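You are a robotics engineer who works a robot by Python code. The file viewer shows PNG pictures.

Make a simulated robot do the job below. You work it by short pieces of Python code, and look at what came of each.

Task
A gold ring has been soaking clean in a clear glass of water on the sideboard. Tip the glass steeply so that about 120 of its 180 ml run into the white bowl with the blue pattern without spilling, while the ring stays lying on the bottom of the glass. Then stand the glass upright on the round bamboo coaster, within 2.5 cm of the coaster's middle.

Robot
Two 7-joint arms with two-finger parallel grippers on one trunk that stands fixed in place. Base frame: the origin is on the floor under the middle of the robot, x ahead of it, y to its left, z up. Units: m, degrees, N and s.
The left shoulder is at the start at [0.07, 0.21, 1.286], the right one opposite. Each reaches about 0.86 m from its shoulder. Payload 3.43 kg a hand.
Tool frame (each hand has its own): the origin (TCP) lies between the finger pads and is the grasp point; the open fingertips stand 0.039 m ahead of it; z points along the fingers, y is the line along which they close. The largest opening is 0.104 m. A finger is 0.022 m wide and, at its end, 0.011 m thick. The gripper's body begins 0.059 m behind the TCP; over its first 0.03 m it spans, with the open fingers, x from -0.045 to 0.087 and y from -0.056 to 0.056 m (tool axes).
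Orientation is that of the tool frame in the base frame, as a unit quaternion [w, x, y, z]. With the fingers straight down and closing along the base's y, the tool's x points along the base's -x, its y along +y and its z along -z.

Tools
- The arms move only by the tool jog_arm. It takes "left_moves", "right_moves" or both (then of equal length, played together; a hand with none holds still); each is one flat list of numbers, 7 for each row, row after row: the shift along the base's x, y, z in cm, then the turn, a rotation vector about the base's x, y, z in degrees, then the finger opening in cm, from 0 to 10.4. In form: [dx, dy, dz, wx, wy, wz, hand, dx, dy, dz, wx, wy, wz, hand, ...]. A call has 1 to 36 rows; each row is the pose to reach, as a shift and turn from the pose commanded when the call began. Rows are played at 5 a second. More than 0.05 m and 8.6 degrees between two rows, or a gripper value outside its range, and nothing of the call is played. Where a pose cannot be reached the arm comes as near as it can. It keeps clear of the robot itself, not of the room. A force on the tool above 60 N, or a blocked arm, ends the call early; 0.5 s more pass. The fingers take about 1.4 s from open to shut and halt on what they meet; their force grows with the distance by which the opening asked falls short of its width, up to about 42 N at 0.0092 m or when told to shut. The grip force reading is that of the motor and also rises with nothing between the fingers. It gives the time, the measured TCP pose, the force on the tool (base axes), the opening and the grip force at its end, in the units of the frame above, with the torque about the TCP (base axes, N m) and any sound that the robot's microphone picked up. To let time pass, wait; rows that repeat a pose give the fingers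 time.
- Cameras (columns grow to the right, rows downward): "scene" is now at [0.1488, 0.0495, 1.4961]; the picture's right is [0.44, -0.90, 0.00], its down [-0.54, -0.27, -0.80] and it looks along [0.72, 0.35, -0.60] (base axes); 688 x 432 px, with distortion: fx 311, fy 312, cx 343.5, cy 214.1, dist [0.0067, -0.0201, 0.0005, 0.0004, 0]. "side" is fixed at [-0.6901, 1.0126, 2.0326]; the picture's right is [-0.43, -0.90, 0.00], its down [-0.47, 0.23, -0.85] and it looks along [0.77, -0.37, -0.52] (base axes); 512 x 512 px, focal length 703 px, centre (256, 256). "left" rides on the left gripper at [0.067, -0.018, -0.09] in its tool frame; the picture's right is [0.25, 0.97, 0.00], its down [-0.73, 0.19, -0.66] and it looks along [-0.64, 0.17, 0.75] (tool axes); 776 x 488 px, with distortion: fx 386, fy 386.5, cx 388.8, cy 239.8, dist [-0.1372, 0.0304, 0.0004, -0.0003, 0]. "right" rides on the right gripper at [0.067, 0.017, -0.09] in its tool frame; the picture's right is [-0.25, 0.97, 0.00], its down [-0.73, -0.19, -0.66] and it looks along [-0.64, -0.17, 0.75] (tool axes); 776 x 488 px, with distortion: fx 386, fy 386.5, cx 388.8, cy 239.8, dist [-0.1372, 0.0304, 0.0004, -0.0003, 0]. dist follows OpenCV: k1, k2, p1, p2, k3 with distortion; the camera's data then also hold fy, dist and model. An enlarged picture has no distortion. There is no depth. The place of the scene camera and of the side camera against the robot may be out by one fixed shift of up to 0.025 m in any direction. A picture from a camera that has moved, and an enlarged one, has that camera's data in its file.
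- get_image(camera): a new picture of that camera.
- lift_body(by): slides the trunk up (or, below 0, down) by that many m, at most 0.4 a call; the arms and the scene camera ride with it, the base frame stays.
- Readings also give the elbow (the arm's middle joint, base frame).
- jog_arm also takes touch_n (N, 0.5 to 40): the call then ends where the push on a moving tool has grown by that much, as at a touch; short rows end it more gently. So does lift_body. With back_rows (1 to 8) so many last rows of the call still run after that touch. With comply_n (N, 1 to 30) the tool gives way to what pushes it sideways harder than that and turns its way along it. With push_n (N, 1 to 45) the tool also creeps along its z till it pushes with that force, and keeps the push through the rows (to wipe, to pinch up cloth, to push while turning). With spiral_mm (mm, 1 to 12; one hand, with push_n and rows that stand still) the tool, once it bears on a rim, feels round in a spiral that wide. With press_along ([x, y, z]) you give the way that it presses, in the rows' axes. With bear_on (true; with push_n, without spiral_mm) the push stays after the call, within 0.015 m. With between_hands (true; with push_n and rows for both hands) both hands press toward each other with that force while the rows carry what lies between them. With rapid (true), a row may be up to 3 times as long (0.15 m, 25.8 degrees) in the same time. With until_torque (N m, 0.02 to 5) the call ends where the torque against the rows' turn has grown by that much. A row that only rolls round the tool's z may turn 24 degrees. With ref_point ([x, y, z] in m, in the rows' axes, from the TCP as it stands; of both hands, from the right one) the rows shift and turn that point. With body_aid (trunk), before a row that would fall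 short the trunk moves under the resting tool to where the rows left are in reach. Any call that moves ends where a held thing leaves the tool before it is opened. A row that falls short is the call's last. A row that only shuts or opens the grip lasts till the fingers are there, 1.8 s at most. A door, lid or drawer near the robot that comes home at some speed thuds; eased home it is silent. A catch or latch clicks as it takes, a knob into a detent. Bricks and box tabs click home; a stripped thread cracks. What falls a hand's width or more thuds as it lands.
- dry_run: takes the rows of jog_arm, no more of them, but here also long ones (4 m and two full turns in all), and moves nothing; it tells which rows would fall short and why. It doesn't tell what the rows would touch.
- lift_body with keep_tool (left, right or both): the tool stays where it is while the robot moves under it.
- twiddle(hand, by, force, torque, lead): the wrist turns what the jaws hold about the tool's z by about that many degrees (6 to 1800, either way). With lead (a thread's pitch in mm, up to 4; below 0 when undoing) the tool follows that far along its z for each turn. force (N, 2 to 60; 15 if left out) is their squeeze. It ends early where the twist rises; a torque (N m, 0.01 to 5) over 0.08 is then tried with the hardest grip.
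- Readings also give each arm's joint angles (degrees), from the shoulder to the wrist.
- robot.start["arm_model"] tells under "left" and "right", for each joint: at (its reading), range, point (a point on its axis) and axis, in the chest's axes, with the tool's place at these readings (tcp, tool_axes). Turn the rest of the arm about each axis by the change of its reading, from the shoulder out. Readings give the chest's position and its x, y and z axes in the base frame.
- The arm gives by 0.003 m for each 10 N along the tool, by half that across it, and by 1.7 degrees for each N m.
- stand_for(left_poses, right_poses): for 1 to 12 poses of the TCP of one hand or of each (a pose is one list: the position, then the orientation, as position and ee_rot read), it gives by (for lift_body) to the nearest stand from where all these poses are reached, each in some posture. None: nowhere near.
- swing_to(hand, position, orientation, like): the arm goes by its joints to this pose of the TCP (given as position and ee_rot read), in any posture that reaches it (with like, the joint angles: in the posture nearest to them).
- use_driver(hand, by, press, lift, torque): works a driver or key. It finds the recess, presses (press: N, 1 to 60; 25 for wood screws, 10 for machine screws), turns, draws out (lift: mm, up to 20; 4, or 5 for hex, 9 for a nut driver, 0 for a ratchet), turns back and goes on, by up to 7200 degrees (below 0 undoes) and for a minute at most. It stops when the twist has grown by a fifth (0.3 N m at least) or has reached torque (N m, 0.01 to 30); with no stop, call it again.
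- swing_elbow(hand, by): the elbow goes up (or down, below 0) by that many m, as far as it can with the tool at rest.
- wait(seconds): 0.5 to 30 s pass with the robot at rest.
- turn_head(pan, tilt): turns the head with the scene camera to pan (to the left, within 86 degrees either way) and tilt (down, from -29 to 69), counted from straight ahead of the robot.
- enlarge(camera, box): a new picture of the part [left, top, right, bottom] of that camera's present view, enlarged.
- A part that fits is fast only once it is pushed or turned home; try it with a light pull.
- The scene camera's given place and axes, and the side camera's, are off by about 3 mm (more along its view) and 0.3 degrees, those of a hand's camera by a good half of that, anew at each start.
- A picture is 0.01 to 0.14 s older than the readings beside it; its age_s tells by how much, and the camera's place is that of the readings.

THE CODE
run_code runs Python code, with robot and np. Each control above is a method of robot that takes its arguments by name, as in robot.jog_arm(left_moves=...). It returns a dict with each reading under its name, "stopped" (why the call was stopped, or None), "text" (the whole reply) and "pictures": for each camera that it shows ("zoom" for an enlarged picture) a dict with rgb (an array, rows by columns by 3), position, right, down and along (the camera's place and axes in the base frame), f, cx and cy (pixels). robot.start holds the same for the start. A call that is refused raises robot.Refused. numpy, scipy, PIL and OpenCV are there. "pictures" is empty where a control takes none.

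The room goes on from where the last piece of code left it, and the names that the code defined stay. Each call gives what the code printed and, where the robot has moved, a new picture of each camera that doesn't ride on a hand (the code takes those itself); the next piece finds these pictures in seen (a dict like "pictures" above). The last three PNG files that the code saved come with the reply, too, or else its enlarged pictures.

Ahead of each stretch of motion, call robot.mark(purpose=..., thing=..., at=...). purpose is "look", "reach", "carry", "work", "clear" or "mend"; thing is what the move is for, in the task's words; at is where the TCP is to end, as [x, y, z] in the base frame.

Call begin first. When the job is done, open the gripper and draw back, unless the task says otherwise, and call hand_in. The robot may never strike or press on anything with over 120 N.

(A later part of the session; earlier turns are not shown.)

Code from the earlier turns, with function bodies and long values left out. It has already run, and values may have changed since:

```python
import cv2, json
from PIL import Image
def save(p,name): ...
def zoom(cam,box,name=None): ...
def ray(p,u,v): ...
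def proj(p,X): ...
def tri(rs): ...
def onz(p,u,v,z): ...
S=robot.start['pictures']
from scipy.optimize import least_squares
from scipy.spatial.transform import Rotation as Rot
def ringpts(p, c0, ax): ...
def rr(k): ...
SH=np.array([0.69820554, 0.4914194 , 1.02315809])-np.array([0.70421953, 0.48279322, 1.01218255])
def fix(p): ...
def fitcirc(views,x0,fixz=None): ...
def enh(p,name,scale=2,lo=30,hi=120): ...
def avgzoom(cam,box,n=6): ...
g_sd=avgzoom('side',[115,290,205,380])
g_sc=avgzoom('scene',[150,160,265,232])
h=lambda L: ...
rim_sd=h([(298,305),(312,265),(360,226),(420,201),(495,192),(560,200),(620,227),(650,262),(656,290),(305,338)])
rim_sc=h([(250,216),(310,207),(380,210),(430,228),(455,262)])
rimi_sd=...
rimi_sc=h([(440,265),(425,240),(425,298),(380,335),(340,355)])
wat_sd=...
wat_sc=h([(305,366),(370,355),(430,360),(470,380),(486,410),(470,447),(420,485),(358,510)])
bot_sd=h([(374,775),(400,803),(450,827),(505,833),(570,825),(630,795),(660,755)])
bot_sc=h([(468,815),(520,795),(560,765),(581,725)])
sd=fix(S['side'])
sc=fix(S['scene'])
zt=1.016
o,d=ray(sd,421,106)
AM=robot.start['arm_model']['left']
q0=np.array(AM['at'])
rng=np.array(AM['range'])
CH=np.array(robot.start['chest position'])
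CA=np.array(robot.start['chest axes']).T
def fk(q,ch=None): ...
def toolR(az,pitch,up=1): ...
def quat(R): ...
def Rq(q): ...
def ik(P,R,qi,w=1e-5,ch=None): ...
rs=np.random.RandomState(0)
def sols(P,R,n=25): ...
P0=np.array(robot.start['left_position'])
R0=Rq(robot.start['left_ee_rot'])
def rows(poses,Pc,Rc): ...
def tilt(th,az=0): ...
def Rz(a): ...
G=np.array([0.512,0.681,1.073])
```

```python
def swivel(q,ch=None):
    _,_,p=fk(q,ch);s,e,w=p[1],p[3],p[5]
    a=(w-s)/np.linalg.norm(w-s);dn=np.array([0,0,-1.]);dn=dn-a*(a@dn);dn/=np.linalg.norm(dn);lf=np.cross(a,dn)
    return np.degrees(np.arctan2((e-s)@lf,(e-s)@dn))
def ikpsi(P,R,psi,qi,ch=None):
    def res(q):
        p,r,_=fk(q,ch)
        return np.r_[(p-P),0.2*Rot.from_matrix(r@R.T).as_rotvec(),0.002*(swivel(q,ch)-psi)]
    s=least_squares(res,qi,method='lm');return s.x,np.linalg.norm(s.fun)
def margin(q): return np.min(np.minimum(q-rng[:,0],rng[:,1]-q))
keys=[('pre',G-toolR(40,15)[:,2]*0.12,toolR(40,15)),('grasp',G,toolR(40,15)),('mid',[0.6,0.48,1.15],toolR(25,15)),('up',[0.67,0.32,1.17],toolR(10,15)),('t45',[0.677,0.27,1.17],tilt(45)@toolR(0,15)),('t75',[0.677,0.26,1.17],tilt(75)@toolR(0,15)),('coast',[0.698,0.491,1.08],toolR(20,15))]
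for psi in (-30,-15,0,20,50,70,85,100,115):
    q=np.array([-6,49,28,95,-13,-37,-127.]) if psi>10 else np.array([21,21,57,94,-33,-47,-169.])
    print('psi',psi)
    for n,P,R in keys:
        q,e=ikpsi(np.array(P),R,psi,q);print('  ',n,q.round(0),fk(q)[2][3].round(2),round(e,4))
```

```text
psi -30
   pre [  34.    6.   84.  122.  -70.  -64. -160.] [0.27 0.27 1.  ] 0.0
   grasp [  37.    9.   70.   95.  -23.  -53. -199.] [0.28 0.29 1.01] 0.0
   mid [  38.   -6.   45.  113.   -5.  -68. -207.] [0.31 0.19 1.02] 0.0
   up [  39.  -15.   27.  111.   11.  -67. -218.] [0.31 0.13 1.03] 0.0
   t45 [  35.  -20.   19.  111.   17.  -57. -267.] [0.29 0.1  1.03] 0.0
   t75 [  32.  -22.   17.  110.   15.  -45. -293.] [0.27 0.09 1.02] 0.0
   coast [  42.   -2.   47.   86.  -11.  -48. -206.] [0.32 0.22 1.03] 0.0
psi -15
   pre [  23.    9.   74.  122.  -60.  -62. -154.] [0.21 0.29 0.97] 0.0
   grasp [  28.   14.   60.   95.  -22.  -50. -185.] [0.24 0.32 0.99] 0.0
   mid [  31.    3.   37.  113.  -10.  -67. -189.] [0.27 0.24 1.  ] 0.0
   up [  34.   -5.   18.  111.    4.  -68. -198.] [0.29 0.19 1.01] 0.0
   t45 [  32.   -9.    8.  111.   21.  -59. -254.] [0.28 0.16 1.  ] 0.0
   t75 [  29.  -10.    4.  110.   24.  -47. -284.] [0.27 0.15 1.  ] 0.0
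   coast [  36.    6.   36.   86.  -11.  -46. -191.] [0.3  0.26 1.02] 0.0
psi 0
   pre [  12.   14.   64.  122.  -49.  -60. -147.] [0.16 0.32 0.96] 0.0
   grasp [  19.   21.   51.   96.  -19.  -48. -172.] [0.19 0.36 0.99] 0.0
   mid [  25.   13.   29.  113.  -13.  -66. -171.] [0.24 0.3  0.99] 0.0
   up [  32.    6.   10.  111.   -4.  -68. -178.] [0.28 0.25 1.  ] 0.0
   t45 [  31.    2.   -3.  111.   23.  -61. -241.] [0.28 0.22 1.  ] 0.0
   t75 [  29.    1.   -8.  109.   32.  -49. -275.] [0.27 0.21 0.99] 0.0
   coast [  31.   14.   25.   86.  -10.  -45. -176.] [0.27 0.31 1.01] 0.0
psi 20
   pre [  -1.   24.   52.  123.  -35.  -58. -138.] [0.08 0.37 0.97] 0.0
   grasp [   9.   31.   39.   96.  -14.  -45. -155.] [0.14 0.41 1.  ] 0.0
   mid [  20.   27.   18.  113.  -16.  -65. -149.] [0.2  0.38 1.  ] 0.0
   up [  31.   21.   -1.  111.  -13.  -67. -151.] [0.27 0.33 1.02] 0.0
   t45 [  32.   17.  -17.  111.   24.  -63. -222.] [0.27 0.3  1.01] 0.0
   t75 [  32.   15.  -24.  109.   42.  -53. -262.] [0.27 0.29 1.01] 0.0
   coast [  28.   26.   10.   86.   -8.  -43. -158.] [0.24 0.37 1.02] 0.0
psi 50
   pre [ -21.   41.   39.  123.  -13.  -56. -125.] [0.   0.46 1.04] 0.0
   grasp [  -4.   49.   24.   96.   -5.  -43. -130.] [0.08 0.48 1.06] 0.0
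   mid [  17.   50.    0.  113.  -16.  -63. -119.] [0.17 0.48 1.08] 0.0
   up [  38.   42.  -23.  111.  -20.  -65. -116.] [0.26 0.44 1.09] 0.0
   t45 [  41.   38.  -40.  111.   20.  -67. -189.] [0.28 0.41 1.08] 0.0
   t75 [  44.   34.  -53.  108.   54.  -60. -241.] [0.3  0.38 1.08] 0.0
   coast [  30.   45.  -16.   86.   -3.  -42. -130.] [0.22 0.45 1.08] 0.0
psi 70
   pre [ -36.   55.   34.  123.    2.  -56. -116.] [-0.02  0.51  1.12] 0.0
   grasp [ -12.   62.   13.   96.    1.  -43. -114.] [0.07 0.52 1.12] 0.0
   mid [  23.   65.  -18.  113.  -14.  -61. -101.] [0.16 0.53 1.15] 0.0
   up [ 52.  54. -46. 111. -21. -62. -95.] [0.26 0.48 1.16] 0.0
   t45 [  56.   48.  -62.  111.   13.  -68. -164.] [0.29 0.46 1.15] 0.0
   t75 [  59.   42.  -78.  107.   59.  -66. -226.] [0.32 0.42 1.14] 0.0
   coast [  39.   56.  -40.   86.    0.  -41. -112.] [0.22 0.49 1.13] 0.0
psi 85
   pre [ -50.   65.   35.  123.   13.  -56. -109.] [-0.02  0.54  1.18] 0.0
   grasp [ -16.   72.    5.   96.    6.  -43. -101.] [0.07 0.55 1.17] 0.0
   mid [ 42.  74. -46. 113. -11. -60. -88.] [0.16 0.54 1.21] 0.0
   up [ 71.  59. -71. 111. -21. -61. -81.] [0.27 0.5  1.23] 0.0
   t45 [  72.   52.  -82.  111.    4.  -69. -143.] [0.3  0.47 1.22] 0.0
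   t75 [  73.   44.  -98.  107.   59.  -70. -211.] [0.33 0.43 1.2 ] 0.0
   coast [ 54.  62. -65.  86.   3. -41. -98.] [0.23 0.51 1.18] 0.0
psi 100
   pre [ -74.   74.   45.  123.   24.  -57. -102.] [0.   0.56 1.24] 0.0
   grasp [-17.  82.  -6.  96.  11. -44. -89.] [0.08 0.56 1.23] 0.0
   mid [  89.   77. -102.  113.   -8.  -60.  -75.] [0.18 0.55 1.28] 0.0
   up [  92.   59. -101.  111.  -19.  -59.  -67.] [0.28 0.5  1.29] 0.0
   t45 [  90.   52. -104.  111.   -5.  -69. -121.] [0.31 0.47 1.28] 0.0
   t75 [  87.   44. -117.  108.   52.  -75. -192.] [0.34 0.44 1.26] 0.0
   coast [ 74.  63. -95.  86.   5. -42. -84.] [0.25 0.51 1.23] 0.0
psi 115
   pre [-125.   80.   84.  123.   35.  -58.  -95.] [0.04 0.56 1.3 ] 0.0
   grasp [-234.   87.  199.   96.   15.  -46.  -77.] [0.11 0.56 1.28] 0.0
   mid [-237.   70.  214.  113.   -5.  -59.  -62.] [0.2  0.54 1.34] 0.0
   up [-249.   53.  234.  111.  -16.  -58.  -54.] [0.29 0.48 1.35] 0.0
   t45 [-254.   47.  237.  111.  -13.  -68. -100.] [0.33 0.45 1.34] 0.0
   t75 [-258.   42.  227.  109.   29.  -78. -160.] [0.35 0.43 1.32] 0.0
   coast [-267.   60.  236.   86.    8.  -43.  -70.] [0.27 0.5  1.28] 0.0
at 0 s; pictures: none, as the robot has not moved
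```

```python
import itertools
def boxpts(lo,hi): return np.array(list(itertools.product(*zip(lo,hi))))
EDG=[(i,j) for i in range(8) for j in range(i) if bin(i^j).count('1')==1]
def cambox(side):
    s=1 if side=='left' else -1
    c=np.array([0.067,-0.0175*s,-0.09]);r=np.array([0.25*s,0.97,0]);d=np.array([-0.73,0.19*s,-0.66]);a=np.array([-0.64,0.17*s,0.75])
    B=boxpts([-0.021,-0.021,-0.023],[0.021,0.021,0.0])
    return c+B@np.stack([r,d,a])
def draw(p,boxes,name):
    im=np.ascontiguousarray(np.asarray(p['rgb']).astype(np.uint8))
    for B in boxes:
        uv=proj(p,B)
        for i,j in EDG: cv2.line(im,tuple(int(x) for x in uv[i]),tuple(int(x) for x in uv[j]),(255,0,0),1)
    Image.fromarray(im).save(name)
Pr=np.array(robot.start['right_position']);Rr=Rq(robot.start['right_ee_rot'])
fing=[boxpts([-0.011,0.052,-0.045],[0.011,0.063,0.039]),boxpts([-0.011,-0.063,-0.045],[0.011,-0.052,0.039])]
bx=[Pr+B@Rr.T for B in [cambox('right')]+fing]+[P0+B@R0.T for B in [cambox('left')]+fing]
draw(fix(zoom('scene',[250,0,688,275])),bx,'a.png')
draw(fix(zoom('side',[330,100,512,282])),bx,'b.png')
draw(fix(zoom('scene',[0,0,480,301])),bx,'c.png')
G=np.array([0.515,0.680,1.078])
AZ,PI=25,25
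Rg=toolR(AZ,PI,-1);hd=np.array([np.cos(np.radians(AZ)),np.sin(np.radians(AZ)),0])
Ppre=G-0.125*hd+[0,0,0.02]
keys=[('pre',Ppre,Rg),('grasp',G,Rg),('mid',[0.6,0.48,1.15],toolR(8,PI,-1)),('up',[0.67,0.32,1.17],tilt(15,-15)@toolR(-12,PI,-1)),('t45',[0.69,0.27,1.17],tilt(45,-15)@toolR(-15,PI,-1)),('t75',[0.69,0.26,1.16],tilt(75,-15)@toolR(-15,PI,-1)),('coast',[0.698,0.491,1.085],toolR(12,PI,-1))]
for psi in (20,45,70,100):
    q=np.array([-6,49,28,95,-13,-37,53.])
    print('psi',psi)
    for n,P,R in keys:
        q,e=ikpsi(np.array(P),R,psi,q);print('  ',n,q.round(0),fk(q)[2][3].round(2),fk(q)[2][5].round(2),round(e,4))
        if n=='pre' and psi==45: qpre=q
for s in np.linspace(0,1,11):
    p,r,pts=fk(q0+(qpre-q0)*s);print(p.round(3),r[:,2].round(2),pts[3].round(2))
```

```text
psi 20
   pre [  4.  36.  69. 113. -87. -43.  69.] [0.1  0.44 1.02] [0.24 0.55 1.18] 0.0
   grasp [ 16.  39.  50.  87. -55. -45.  40.] [0.16 0.45 1.04] [0.35 0.6  1.16] 0.0
   mid [ 33.  34.  31. 103. -83. -54.  70.] [0.25 0.42 1.06] [0.42 0.45 1.23] 0.0
   up [ 43.  23.  14. 102. -78. -58.  52.] [0.31 0.36 1.07] [0.49 0.34 1.25] 0.0
   t45 [ 36.  18.  -2. 107. -27. -67.  -9.] [0.29 0.32 1.03] [0.5  0.26 1.23] 0.0
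   t75 [ 30.  16. -17. 107.  22. -54. -70.] [0.27 0.3  1.  ] [0.49 0.23 1.18] 0.0
   coast [ 34.  29.  17.  82. -36. -50.  33.] [0.27 0.39 1.05] [0.52 0.45 1.17] 0.0
psi 45
   pre [-17.  44.  62. 115. -64. -36.  75.] [0.02 0.47 1.06] [0.24 0.55 1.18] 0.0
   grasp [  2.  51.  37.  89. -45. -35.  57.] [0.1  0.5  1.08] [0.35 0.6  1.16] 0.0
   mid [ 26.  50.  15. 105. -65. -44.  80.] [0.19 0.48 1.1 ] [0.42 0.45 1.23] 0.0
   up [ 44.  40.  -8. 104. -63. -48.  65.] [0.28 0.43 1.11] [0.49 0.34 1.25] 0.0
   t45 [ 42.  35. -21. 107. -32. -63.  19.] [0.29 0.4  1.09] [0.5  0.26 1.23] 0.0
   t75 [ 38.  33. -39. 107.  28. -58. -49.] [0.28 0.39 1.06] [0.49 0.23 1.18] 0.0
   coast [ 34.  44.  -4.  82. -34. -42.  56.] [0.24 0.45 1.09] [0.52 0.45 1.17] 0.0
psi 70
   pre [-42.  54.  59. 116. -40. -31.  83.] [-0.04  0.51  1.14] [0.24 0.55 1.18] 0.0
   grasp [-12.  65.  27.  90. -31. -27.  74.] [0.07 0.54 1.15] [0.35 0.6  1.16] 0.0
   mid [ 26.  68.  -7. 107. -47. -37.  92.] [0.16 0.54 1.18] [0.42 0.45 1.23] 0.0
   up [ 56.  56. -38. 105. -47. -40.  77.] [0.26 0.49 1.19] [0.49 0.34 1.25] 0.0
   t45 [ 58.  49. -49. 107. -30. -58.  42.] [0.29 0.46 1.17] [0.5  0.26 1.23] 0.0
   t75 [ 56.  46. -68. 107.  30. -62. -26.] [0.3  0.44 1.14] [0.49 0.23 1.18] 0.0
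   coast [ 44.  57. -34.  83. -27. -35.  77.] [0.23 0.5  1.16] [0.52 0.45 1.17] 0.0
psi 100
   pre [-85.  66.  70. 117. -11. -28.  93.] [-0.05  0.54  1.27] [0.24 0.55 1.18] 0.0
   grasp [-48.  83.  34.  91. -11. -21.  95.] [0.07 0.56 1.25] [0.35 0.6  1.16] 0.0
   mid [-75.  98.  69. 108. -23. -31. 106.] [0.15 0.56 1.3 ] [0.42 0.45 1.23] 0.0
   up [-82. 117.  79. 107. -25. -34.  93.] [0.26 0.51 1.31] [0.49 0.34 1.25] 0.0
   t45 [-87. 127.  81. 107. -23. -54.  67.] [0.31 0.47 1.29] [0.5  0.26 1.23] 0.0
   t75 [-93. 131.  69. 107.  25. -67.   7.] [0.33 0.46 1.26] [0.49 0.23 1.18] 0.0
   coast [-101.  115.   88.   84.  -15.  -29.  101.] [0.24 0.52 1.25] [0.52 0.45 1.17] 0.0
[0.232 0.293 1.359] [ 0.  0. -1.] [0.01 0.41 1.57]
[0.281 0.301 1.35 ] [ 0.16 -0.1  -0.98] [0.03 0.45 1.54]
[0.328 0.308 1.343] [ 0.31 -0.21 -0.93] [0.05 0.49 1.5 ]
[0.371 0.318 1.339] [ 0.46 -0.31 -0.83] [0.07 0.53 1.45]
[0.411 0.337 1.336] [ 0.61 -0.38 -0.7 ] [0.09 0.55 1.39]
[0.444 0.367 1.33 ] [ 0.74 -0.39 -0.55] [0.09 0.56 1.33]
[0.468 0.409 1.314] [ 0.85 -0.32 -0.42] [0.09 0.56 1.27]
[0.479 0.463 1.285] [ 0.92 -0.19 -0.33] [0.08 0.56 1.21]
[0.475 0.522 1.239] [ 0.96 -0.01 -0.29] [0.06 0.54 1.15]
[0.45  0.58  1.176] [ 0.93  0.19 -0.33] [0.04 0.51 1.1 ]
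[0.402 0.627 1.098] [ 0.82  0.38 -0.42] [0.02 0.47 1.06]
at 0 s; pictures: a.png, b.png, c.png
```

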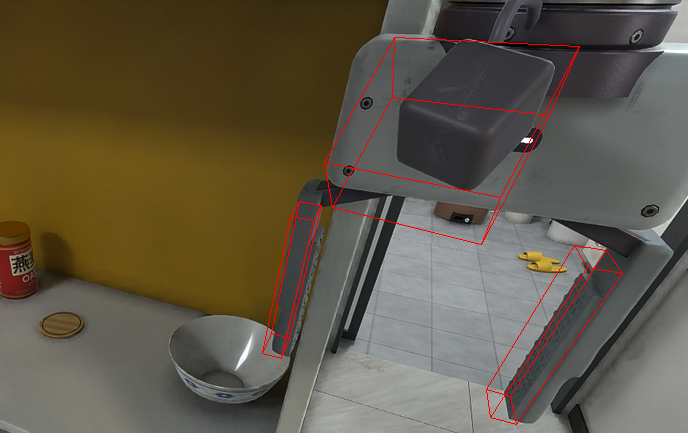

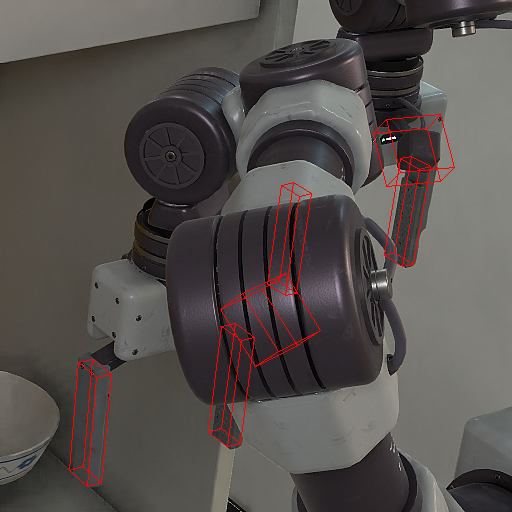

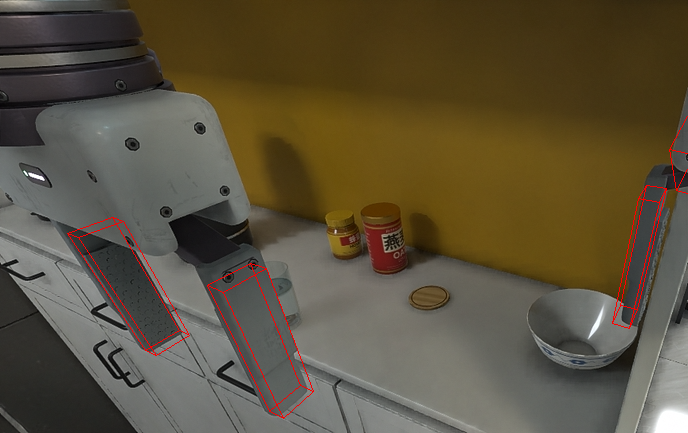

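```python
AZ,PI=25,22
G=np.array([0.515,0.680,1.079])
Rg=toolR(AZ,PI,-1);hd=np.array([np.cos(np.radians(AZ)),np.sin(np.radians(AZ)),0])
Ppre=G-0.115*hd+[0,0,0.02]
qpre,e=ikpsi(Ppre,Rg,58,qpre);print(qpre)
robot.mark(purpose='reach',thing='clear glass of water',at=[float(x) for x in G])
res=robot.swing_to(hand='left',position=[float(x) for x in Ppre],orientation=quat(Rg),like=[float(x) for x in qpre])
print(res['text'])
Pc,Rc=Ppre.copy(),Rg.copy()
l=robot.get_image(camera='left')['pictures']['left'];save(l,'l.png')
```

```text
[-29.0598  48.5219  56.8171 114.4561 -44.5672 -32.4928  74.5118]
t: 4.8
left_position: [0.4115, 0.6321, 1.0989]
left_ee_rot: [0.546, -0.178, 0.81, 0.119]
left_wrist_force: [0.2, -0.1, 0.5]
left_ft_torque: [0.01, 0.01, -0.02]
left_width: 0.1041
left_grasp_force: 0.0
left_joint angles: [-41.8, 53.8, 56.5, 116.1, -33.9, -30.9, 79.4]
left_elbow: [-0.0429, 0.511, 1.1342]
right_position: [0.3767, 0.0252, 1.3752]
right_ee_rot: [0.0, 0.0, 1.0, -0.001]
right_wrist_force: [-0.7, -0.2, 0.0]
right_ft_torque: [0.03, 0.01, -0.01]
right_width: 0.104
right_grasp_force: 0.0
right_joint angles: [151.4, 0.9, -102.1, 87.2, -84.7, 61.7, 172.3]
right_elbow: [0.2442, -0.1846, 1.5928]
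trunk travel left (down, up): [-0.781, 0.159]
chest position: [0.0026, 0.0036, 1.2858]
chest axes: [[1.0, 0.0, -0.0019], [0.0, 1.0, -0.0025], [0.0019, 0.0025, 1.0]]
head pan, tilt: [26.3, 37.0]
at 5 s; pictures: scene, side, l.png
```

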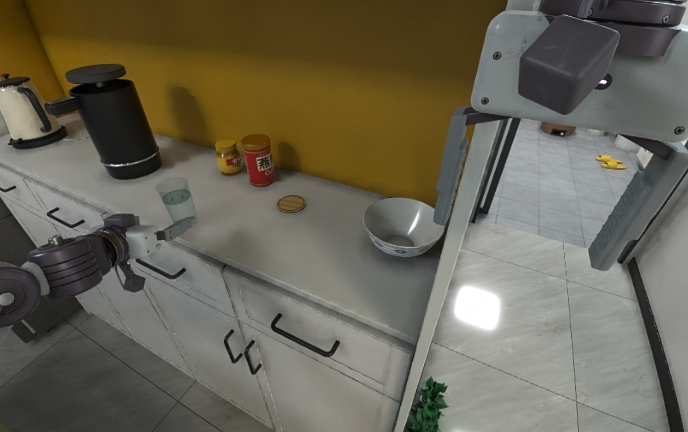

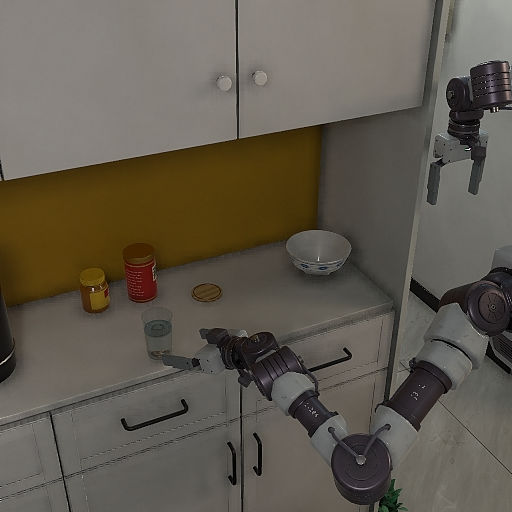

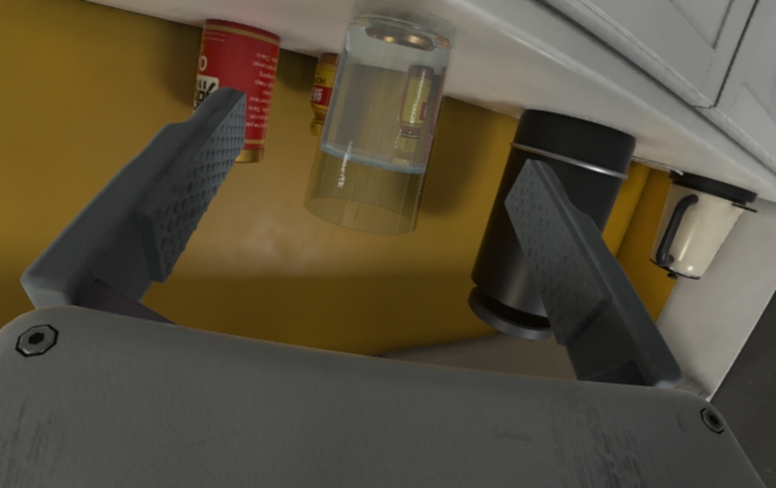

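```python
g_l=avgzoom('left',[180,0,580,251]);enh(g_l,'a.png',2,20,150)
g_sc2=avgzoom('scene',[120,165,235,237]);enh(g_sc2,'b.png',2,40,130)
print({a:(b if a!='rgb' else b.shape) for a,b in g_l.items()})
```

```text
{'position': array([0.3212, 0.5713, 1.0692]), 'right': array([-0.4925,  0.8377, -0.2358]), 'down': array([-0.3848,  0.0334,  0.9224]), 'along': array([0.7807, 0.545 , 0.306 ]), 'f': 681.5, 'cx': 405.9, 'cy': 466.5, 'age_s': 0.037, 'rgb': (487, 776, 3)}
at 5 s; pictures: a.png, b.png
```

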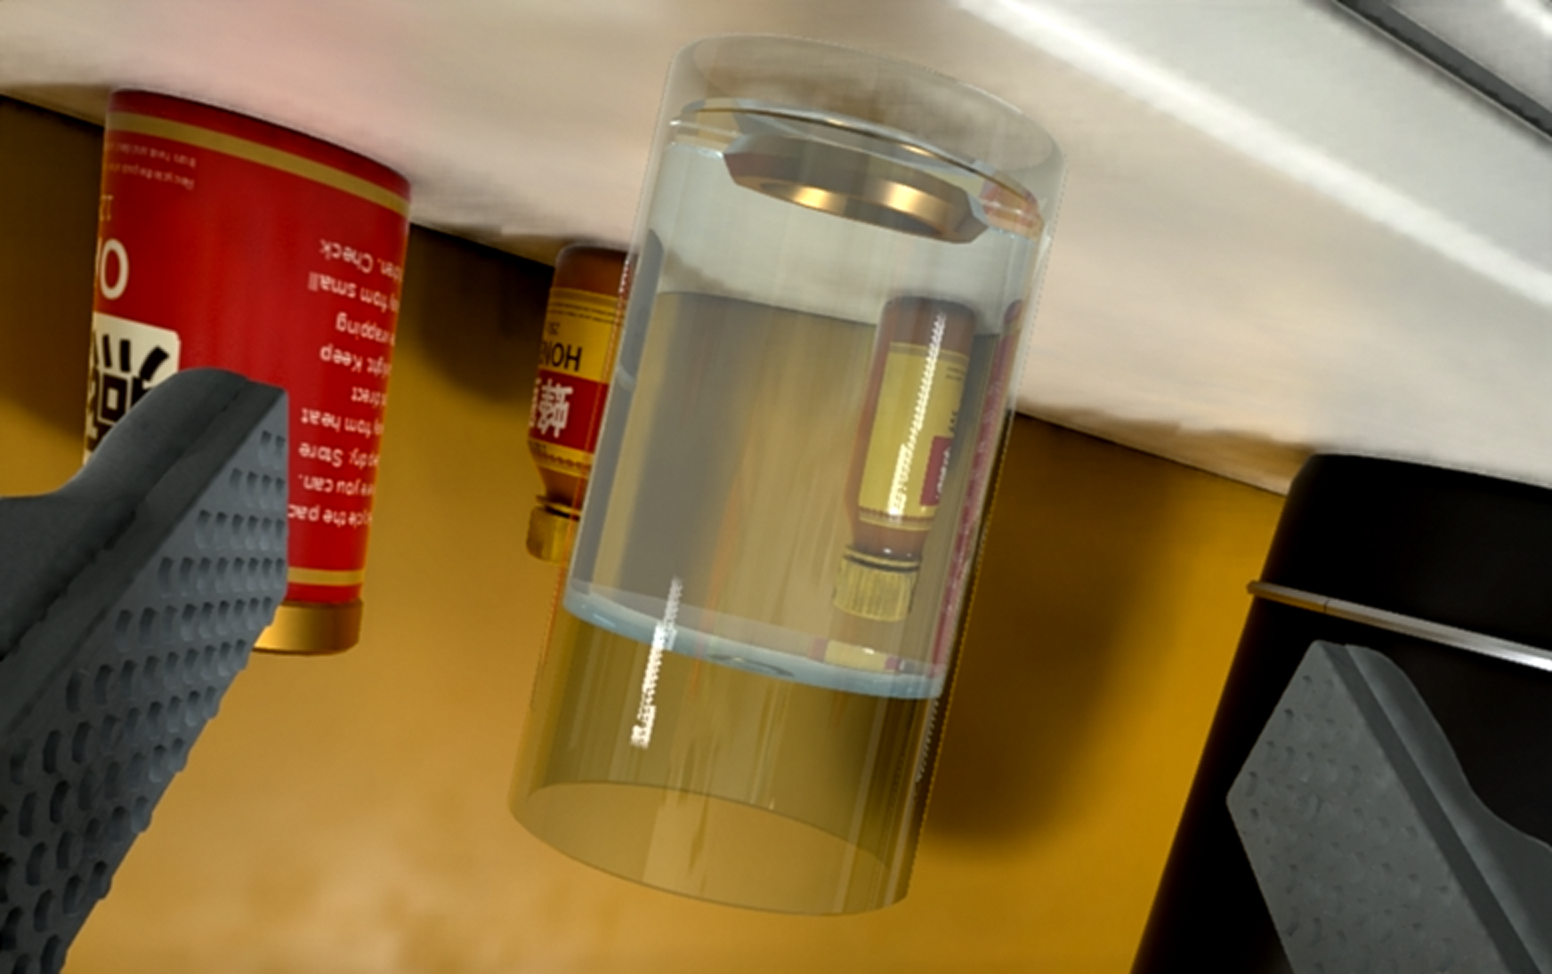

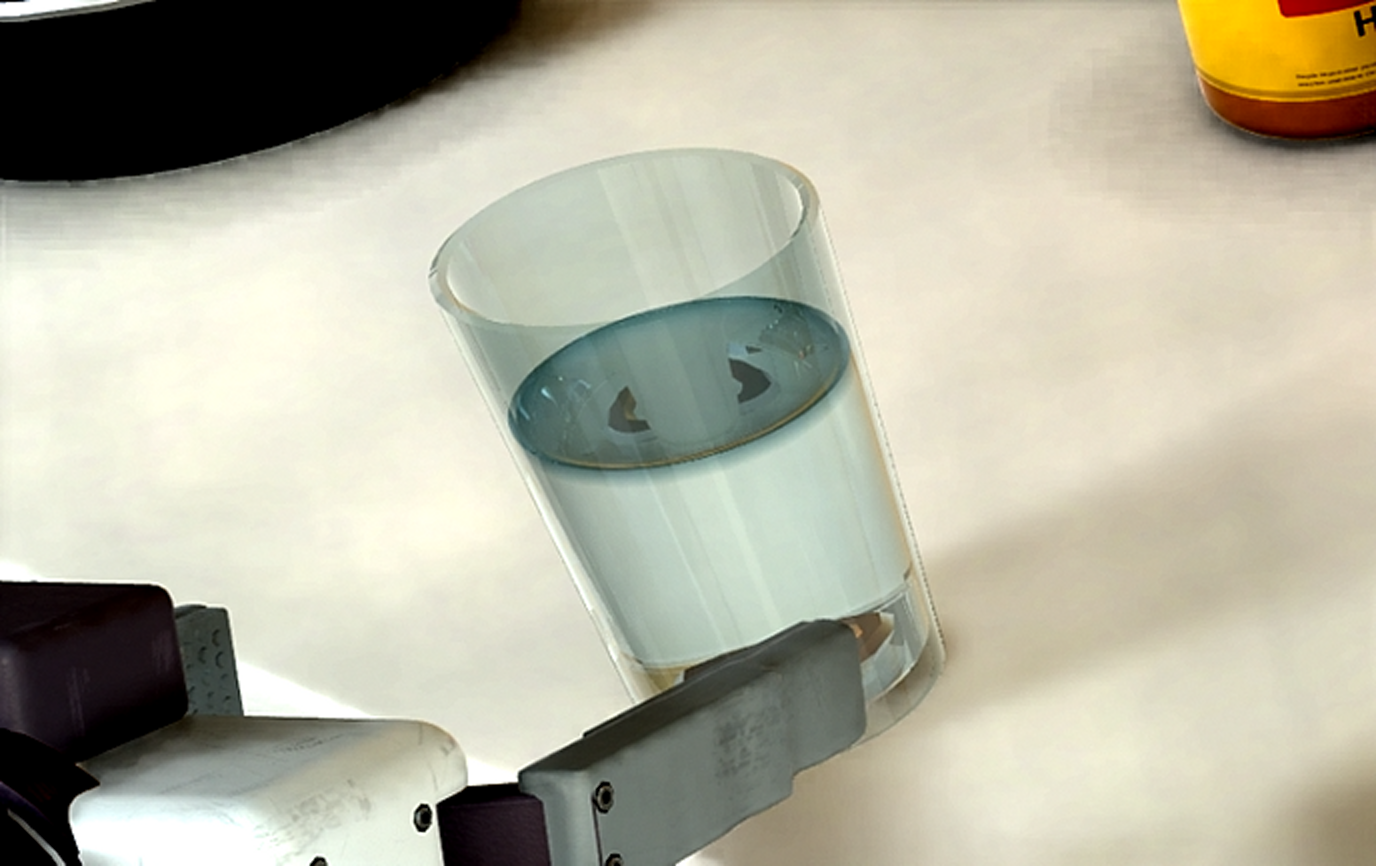

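```python
rim_l=h([(510,805),(525,831),(570,858),(650,889),(740,909),(820,915),(880,908),(908,893)])
rimi_l=h([(545,787),(610,781),(700,792),(780,814),(850,845),(885,870)])
wat_l=h([(565,602),(580,618),(640,644),(720,668),(800,685),(880,696),(935,696)])
inb_l=h([(672,122),(690,103),(740,99),(820,110),(900,134),(980,168),(1030,198),(1046,222)])
bot_l=h([(670,66),(690,43),(740,34),(820,41),(900,59),(980,90),(1040,126),(1064,160)])
rim_s2=h([(430,280),(445,243),(500,198),(590,162),(690,148),(760,155),(805,177),(820,205)])
rimi_s2=h([(446,272),(460,303),(500,322),(560,326),(640,315),(720,290),(780,250),(803,207)])
wat_s2=h([(508,420),(530,375),(600,329),(680,303),(750,297),(815,308),(849,345),(830,392),(770,433),(690,461),(610,470),(540,457)])
bot_s2=h([(860,745),(900,720),(930,690),(944,660)])
def cres(p,pts,c,z,r):
    a=np.linspace(0,2*np.pi,361)
    uv=proj(p,np.stack([c[0]+r*np.cos(a),c[1]+r*np.sin(a),z+0*a],1))
    out=[]
    for q in np.array(pts):
        A=uv[:-1];B=uv[1:]-A
        t=np.clip(((q-A)*B).sum(1)/(B*B).sum(1),0,1);D=q-A-B*t[:,None];n=np.linalg.norm(D,axis=1);i=n.argmin()
        out.append(n[i]*np.sign(B[i,0]*D[i,1]-B[i,1]*D[i,0]))
    return out
def sh(p,s):
    q=dict(p);q['position']=np.array(p['position'])+SH+s;return q
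def res_(x):
    c=x[:2];zb,Rb,zr,Rr_,ri,zw,rw,zi,rb=x[2:11];s1=x[11:14];s2=x[14:17]
    A=sh(g_sc2,s1);B=sh(g_sd,s2)
    o=cres(g_l,rim_l,c,zr,Rr_)+cres(g_l,rimi_l,c,zr,ri)+cres(g_l,wat_l,c,zw,rw)+cres(g_l,inb_l,c,zi,rb)+cres(g_l,bot_l,c,zb,Rb)
    o+=cres(A,rim_s2,c,zr,Rr_)+cres(A,rimi_s2,c,zr,ri)+cres(A,wat_s2,c,zw,rw)+cres(A,bot_s2,c,zb,Rb)
    o+=cres(B,rim_sd,c,zr,Rr_)+cres(B,rimi_sd,c,zr,ri)+cres(B,wat_sd,c,zw,rw)+cres(B,bot_sd,c,zb,Rb)
    return np.r_[o,s1/0.003,s2/0.003]
s=least_squares(res_,[0.515,0.68,1.017,0.0295,1.128,0.034,0.031,1.095,0.031,1.027,0.028,0,0,0,0,0,0],x_scale=0.001)
print(dict(zip('x y zb Rb zr Rr ri zw rw zi rb'.split(),s.x.round(4))),s.x[11:],np.std(s.fun));GF=s.x
def keepvol(th,rb,rt,H,head=0):
    z=(np.arange(2000)+.5)/2000*H;r=rb+(rt-rb)*z/H;t=np.radians(th)
    x0=rt-((H-z)*np.cos(t)+head)/np.sin(t);u=np.clip(x0/r,-1,1)
    return (r*r*(np.arccos(u)-u*np.sqrt(1-u*u))).mean()*H*1e6
zb,Rb,zr,Rr_,ri,zw,rw,zi,rb=GF[2:11]
for rb_,rt_ in ((rb,ri),(Rb-(Rr_-ri),ri),(rb,rb+(rw-rb)*(zr-zi)/(zw-zi))):
    H=zr-zi;hw=zw-zi;r2_=rb_+(rt_-rb_)*hw/H
    print(round(rb_,4),round(rt_,4),'V0',np.pi*hw*(rb_**2+rb_*r2_+r2_**2)/3*1e6,[(t,round(keepvol(t,rb_,rt_,H))) for t in (40,45,48,50,55,60,65,68,70,72,73,74,76)],keepvol(72,rb_,rt_,H,0.001))
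```

```text
{'x': np.float64(0.5142), 'y': np.float64(0.6809), 'zb': np.float64(1.0191), 'Rb': np.float64(0.0288), 'zr': np.float64(1.1285), 'Rr': np.float64(0.0341), 'ri': np.float64(0.0312), 'zw': np.float64(1.0958), 'rw': np.float64(0.0308), 'zi': np.float64(1.0263), 'rb': np.float64(0.0278)} [ 0.0002  0.0009 -0.0031 -0.0004  0.0011  0.001 ] 0.8403224725501302
0.0278 0.0312 V0 182.8921263405918 [(40, 203), (45, 189), (48, 179), (50, 172), (55, 153), (60, 128), (65, 99), (68, 81), (70, 70), (72, 59), (73, 54), (74, 49), (76, 39)] 64.2249073760435
0.0259 0.0312 V0 167.5355137263162 [(40, 187), (45, 174), (48, 165), (50, 159), (55, 140), (60, 117), (65, 90), (68, 73), (70, 63), (72, 52), (73, 48), (74, 43), (76, 34)] 57.258107396534726
0.0278 0.0322 V0 187.4627535152622 [(40, 206), (45, 191), (48, 181), (50, 174), (55, 153), (60, 126), (65, 96), (68, 79), (70, 68), (72, 57), (73, 52), (74, 47), (76, 37)] 61.81360463677904
at 5 s; pictures: none, as the robot has not moved
```

```python
GC=np.array([0.5142,0.6809,1.0187]);GH=0.110
G=GC+[0,0,0.060]-0.006*Rg[:,2]
print(G)
def grid(lo,hi,n=9): return np.array(list(itertools.product(*[np.linspace(a,b,n) for a,b in zip(lo,hi)])))
hand=np.vstack([grid([-0.013,0.032,-0.059],[0.013,0.051,0.039]),grid([-0.013,-0.051,-0.059],[0.013,-0.032,0.039]),grid([-0.045,-0.056,-0.115],[0.03,0.056,-0.059]),grid([0.03,-0.036,-0.125],[0.09,0.0,-0.075]),grid([-0.055,-0.055,-0.25],[0.055,0.055,-0.115])])
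aa=np.linspace(0,2*np.pi,36,endpoint=False)
glass=np.array([[ (0.029+0.005*t)*np.cos(a),(0.029+0.005*t)*np.sin(a),GH*t] for t in np.linspace(0,1,23) for a in aa])
# glass frame: origin base centre, x along grasp azimuth
Rgl0=Rz(AZ);T_t=Rgl0.T@(G-GC);T_R=Rgl0.T@Rg
allp=np.vstack([glass,T_t+hand@T_R.T])
BC=np.array([0.677,0.179,1.089]);BR=0.0875
prof=np.array([[0.035,1.018],[0.04,1.028],[0.058,1.038],[0.072,1.055],[0.0875,1.089]])
prof=np.vstack([np.linspace(prof[i],prof[i+1],15) for i in range(4)])
def clr(P):
    r=np.linalg.norm(P[:,:2]-BC[:2],axis=1)
    D=np.hypot(r[:,None]-prof[:,0],P[:,2:3]-prof[:,1]).min(1);return D.min(),D.argmin()
LIP=np.array([0,-0.034,GH])
PAZ=-15
pd=Rz(PAZ)@np.array([0,-1.,0])
def gpose(L,th,az=PAZ):
    R=Rz(az)@tilt(th);return np.array(L)-R@LIP,R
def tcp(o,R): return o+R@T_t,R@T_R
for off in (0.045,0.035,0.025):
    out=[]
    for th in (0,15,30,40,47,55,63,72):
        for hh in np.arange(0.14,0,-0.002):
            o,R=gpose(BC-pd*off+[0,0,hh],th);P=o+allp@R.T;c,i=clr(P)
            if c<0.013: break
        out.append((th,round(float(hh),3),'g' if i<len(glass) else (i-len(glass))//729,round(float(P[:,1].min()),3)))
    print(off,out)
```

```text
[0.5092 0.6785 1.0809]
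0.045 [(0, 0.122, 'g', 0.197), (15, 0.116, 'g', 0.209), (30, 0.09, 'g', 0.206), (40, 0.08, np.int64(1), 0.202), (47, 0.074, np.int64(1), 0.196), (55, 0.064, np.int64(1), 0.19), (63, 0.054, np.int64(1), 0.186), (72, 0.044, np.int64(1), 0.183)]
0.035 [(0, 0.122, 'g', 0.187), (15, 0.114, 'g', 0.199), (30, 0.102, 'g', 0.197), (40, 0.076, 'g', 0.192), (47, 0.074, np.int64(1), 0.187), (55, 0.068, np.int64(1), 0.181), (63, 0.058, np.int64(1), 0.176), (72, 0.048, np.int64(1), 0.174)]
0.025 [(0, 0.122, 'g', 0.178), (15, 0.11, 'g', 0.19), (30, 0.104, 'g', 0.187), (40, 0.086, 'g', 0.183), (47, 0.07, 'g', 0.177), (55, 0.066, np.int64(1), 0.171), (63, 0.06, np.int64(1), 0.167), (72, 0.05, np.int64(1), 0.164)]
at 5 s; pictures: none, as the robot has not moved
```

```python
from scipy.interpolate import PchipInterpolator as PC
liph=PC([0,15,30,40,47,55,63,72,78],[0.135,0.122,0.106,0.087,0.076,0.067,0.058,0.049,0.045])
def pourpose(th,off=0.035): return gpose(BC-pd*off+[0,0,float(liph(th))],th)
CO=np.array([0.697,0.491,1.0245])
ps=[(G,Rg,6),(G+[0,0,0.05],Rg,6),(*tcp(np.array([0.57,0.52,1.09]),Rz(10)),6),(*tcp(np.array([0.65,0.36,1.11]),Rz(-7)@tilt(10)),6)]
for th in (30,40,50,60,72,76): ps.append((*tcp(*pourpose(th)),6))
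ps+=[(*tcp(*pourpose(50)),6),(*tcp(np.array([0.70,0.40,1.10]),Rz(0)@tilt(15)),6),(*tcp(CO+[0,0,0.03],Rz(12)),6),(*tcp(CO,Rz(12)),6),(*tcp(CO+[-0.13,-0.03,0.04],Rz(12)),10)]
for p in ps: print(p[0])
print(robot.dry_run(left_moves=rows(ps,Pc,Rc))['text'])
```

```text
[0.5092 0.6785 1.0809]
[0.5092 0.6785 1.1309]
[0.5645 0.519  1.1522]
[0.6432 0.3499 1.1713]
[0.6945 0.2658 1.1706]
[0.6954 0.2691 1.1613]
[0.6958 0.2707 1.1568]
[0.6958 0.2706 1.1559]
[0.6952 0.2683 1.1556]
[0.6948 0.2669 1.1566]
[0.6958 0.2707 1.1568]
[0.6944 0.3839 1.1601]
[0.6916 0.4898 1.1167]
[0.6916 0.4898 1.0867]
[0.5616 0.4598 1.1267]
every row is in reach
at 5 s; pictures: scene, side
```

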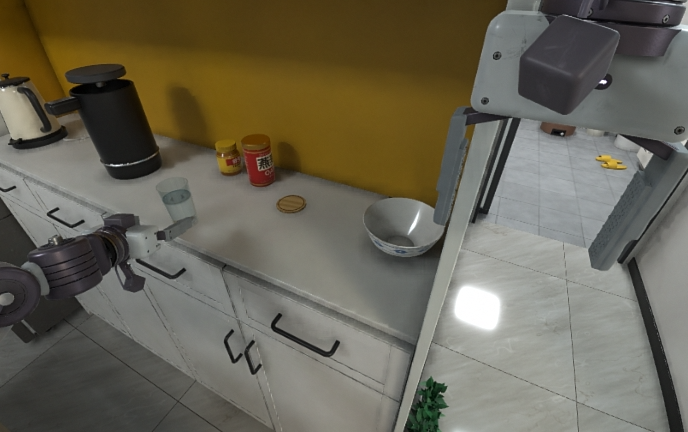

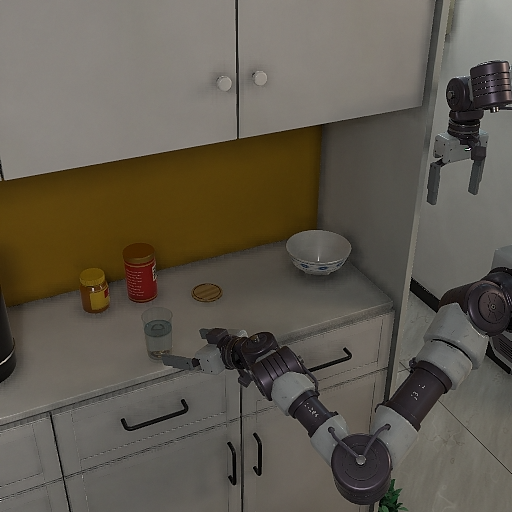

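```python
def ss(s): return s*s*(3-2*s)
def brief(res):
    print({k:res[k] for k in res if k.startswith('left') or k in('t','stopped','chest position')})
    for ln in res['text'].split('\n'):
        if not ln.startswith(('left','right','t:','trunk','chest','head')): print(ln)
def go(poses,**kw):
    global Pc,Rc
    res=robot.jog_arm(left_moves=rows(poses,Pc,Rc),**kw)
    if res['stopped'] is None: Pc,Rc=np.array(poses[-1][0]),poses[-1][1]
    else: Pc,Rc=np.array(res['left_position']),Rq(res['left_ee_rot'])
    brief(res)
    print('err mm',(np.array(res['left_position'])-poses[-1][0])*1000,'deg',np.degrees(Rot.from_matrix(Rq(res['left_ee_rot'])@poses[-1][1].T).as_rotvec()))
    return res
robot.mark(purpose='reach',thing='clear glass of water',at=[float(x) for x in G])
ps=[(Ppre+(G-Ppre)*ss(s),Rg,10.4-1.8*max(0,(s-0.5)*2)) for s in np.linspace(0,1,9)[1:]]
ps+=[(G,Rg,g) for g in (7.8,7.0,6.4,5.7,5.7)]
res=go(ps)
l=robot.get_image(camera='left')['pictures']['left'];save(l,'l.png');l_grasp=l;res_grasp=res
```

```text
{'stopped': None, 't': 9.0, 'left_position': [0.5077, 0.6782, 1.0815], 'left_ee_rot': [0.547, -0.178, 0.809, 0.119], 'left_wrist_force': [0.4, -0.6, 0.7], 'left_mean force': [0.18, -0.23, 0.42], 'left_ft_torque': [0.14, -0.08, -0.02], 'left_width': 0.0636, 'left_grasp_force': 26.6, 'left_joint angles': [-24.6, 68.6, 29.7, 94.2, -20.8, -24.8, 78.3], 'left_elbow': [0.0482, 0.5465, 1.1702], "left joints allow a turn about the tool's z of": [260.0, -360.0], 'chest position': [0.0038, 0.0033, 1.2861]}
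err mm [-1.4581 -0.3489  0.5524] deg [-0.0714 -0.1446 -0.2672]
at 9 s; pictures: scene, side, l.png
```

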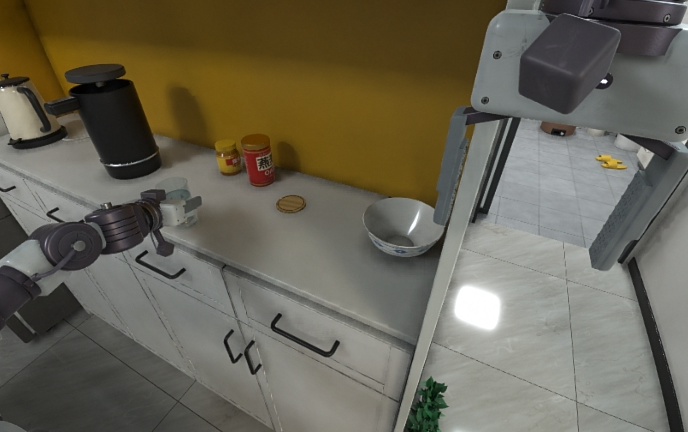

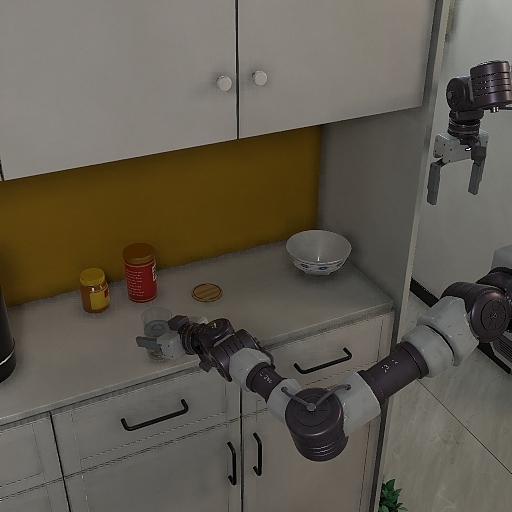

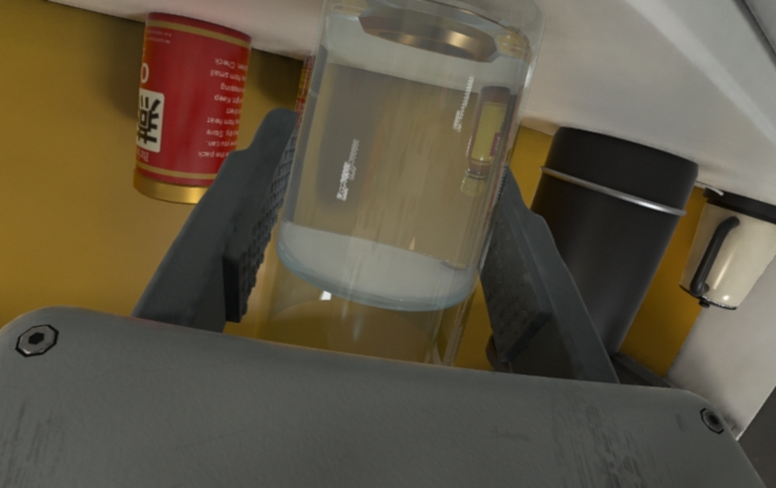

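```python
def circ(o,R,z,r,n=72):
    a=np.linspace(0,2*np.pi,n);return o+np.stack([r*np.cos(a),r*np.sin(a),z+0*a],1)@R.T
def overlay(p,curves,name,scale=2,lo=20,hi=160):
    a=np.clip((np.asarray(p['rgb']).astype(float)-lo)/(hi-lo),0,1)*255
    im=np.clip(cv2.resize(a,None,fx=scale,fy=scale,interpolation=cv2.INTER_CUBIC),0,255).astype(np.uint8)
    for C in curves:
        C=C[(C-np.array(p['position']))@np.array(p['along'])>0.02]
        if len(C)==0: continue
        for u,v in proj(p,C):
            if abs(u)<3000 and abs(v)<3000: cv2.circle(im,(int(round((u+.5)*scale-.5)),int(round((v+.5)*scale-.5))),1,(255,0,0),-1)
    Image.fromarray(im).save(name)
def gcurves(o,R): return [circ(o,R,0,0.029),circ(o,R,GH,0.034),circ(o,R,0.0076,0.0278)]
Pm,Rm=np.array(res['left_position']),Rq(res['left_ee_rot'])
T_t=Rgl0.T@(Pm-GC);T_R=Rgl0.T@Rm
cv_=gcurves(GC,Rgl0)+[circ(GC,Rgl0,0.0771,0.0308)]
overlay(l,cv_,'a.png')
overlay(sh(zoom('side',[115,290,205,380]),GF[14:17]),cv_,'b.png',2,30,120)
overlay(sh(zoom('scene',[110,165,250,262]),GF[11:14]),cv_,'c.png',2,30,150)
```

```text
at 9 s; pictures: a.png, b.png, c.png
```

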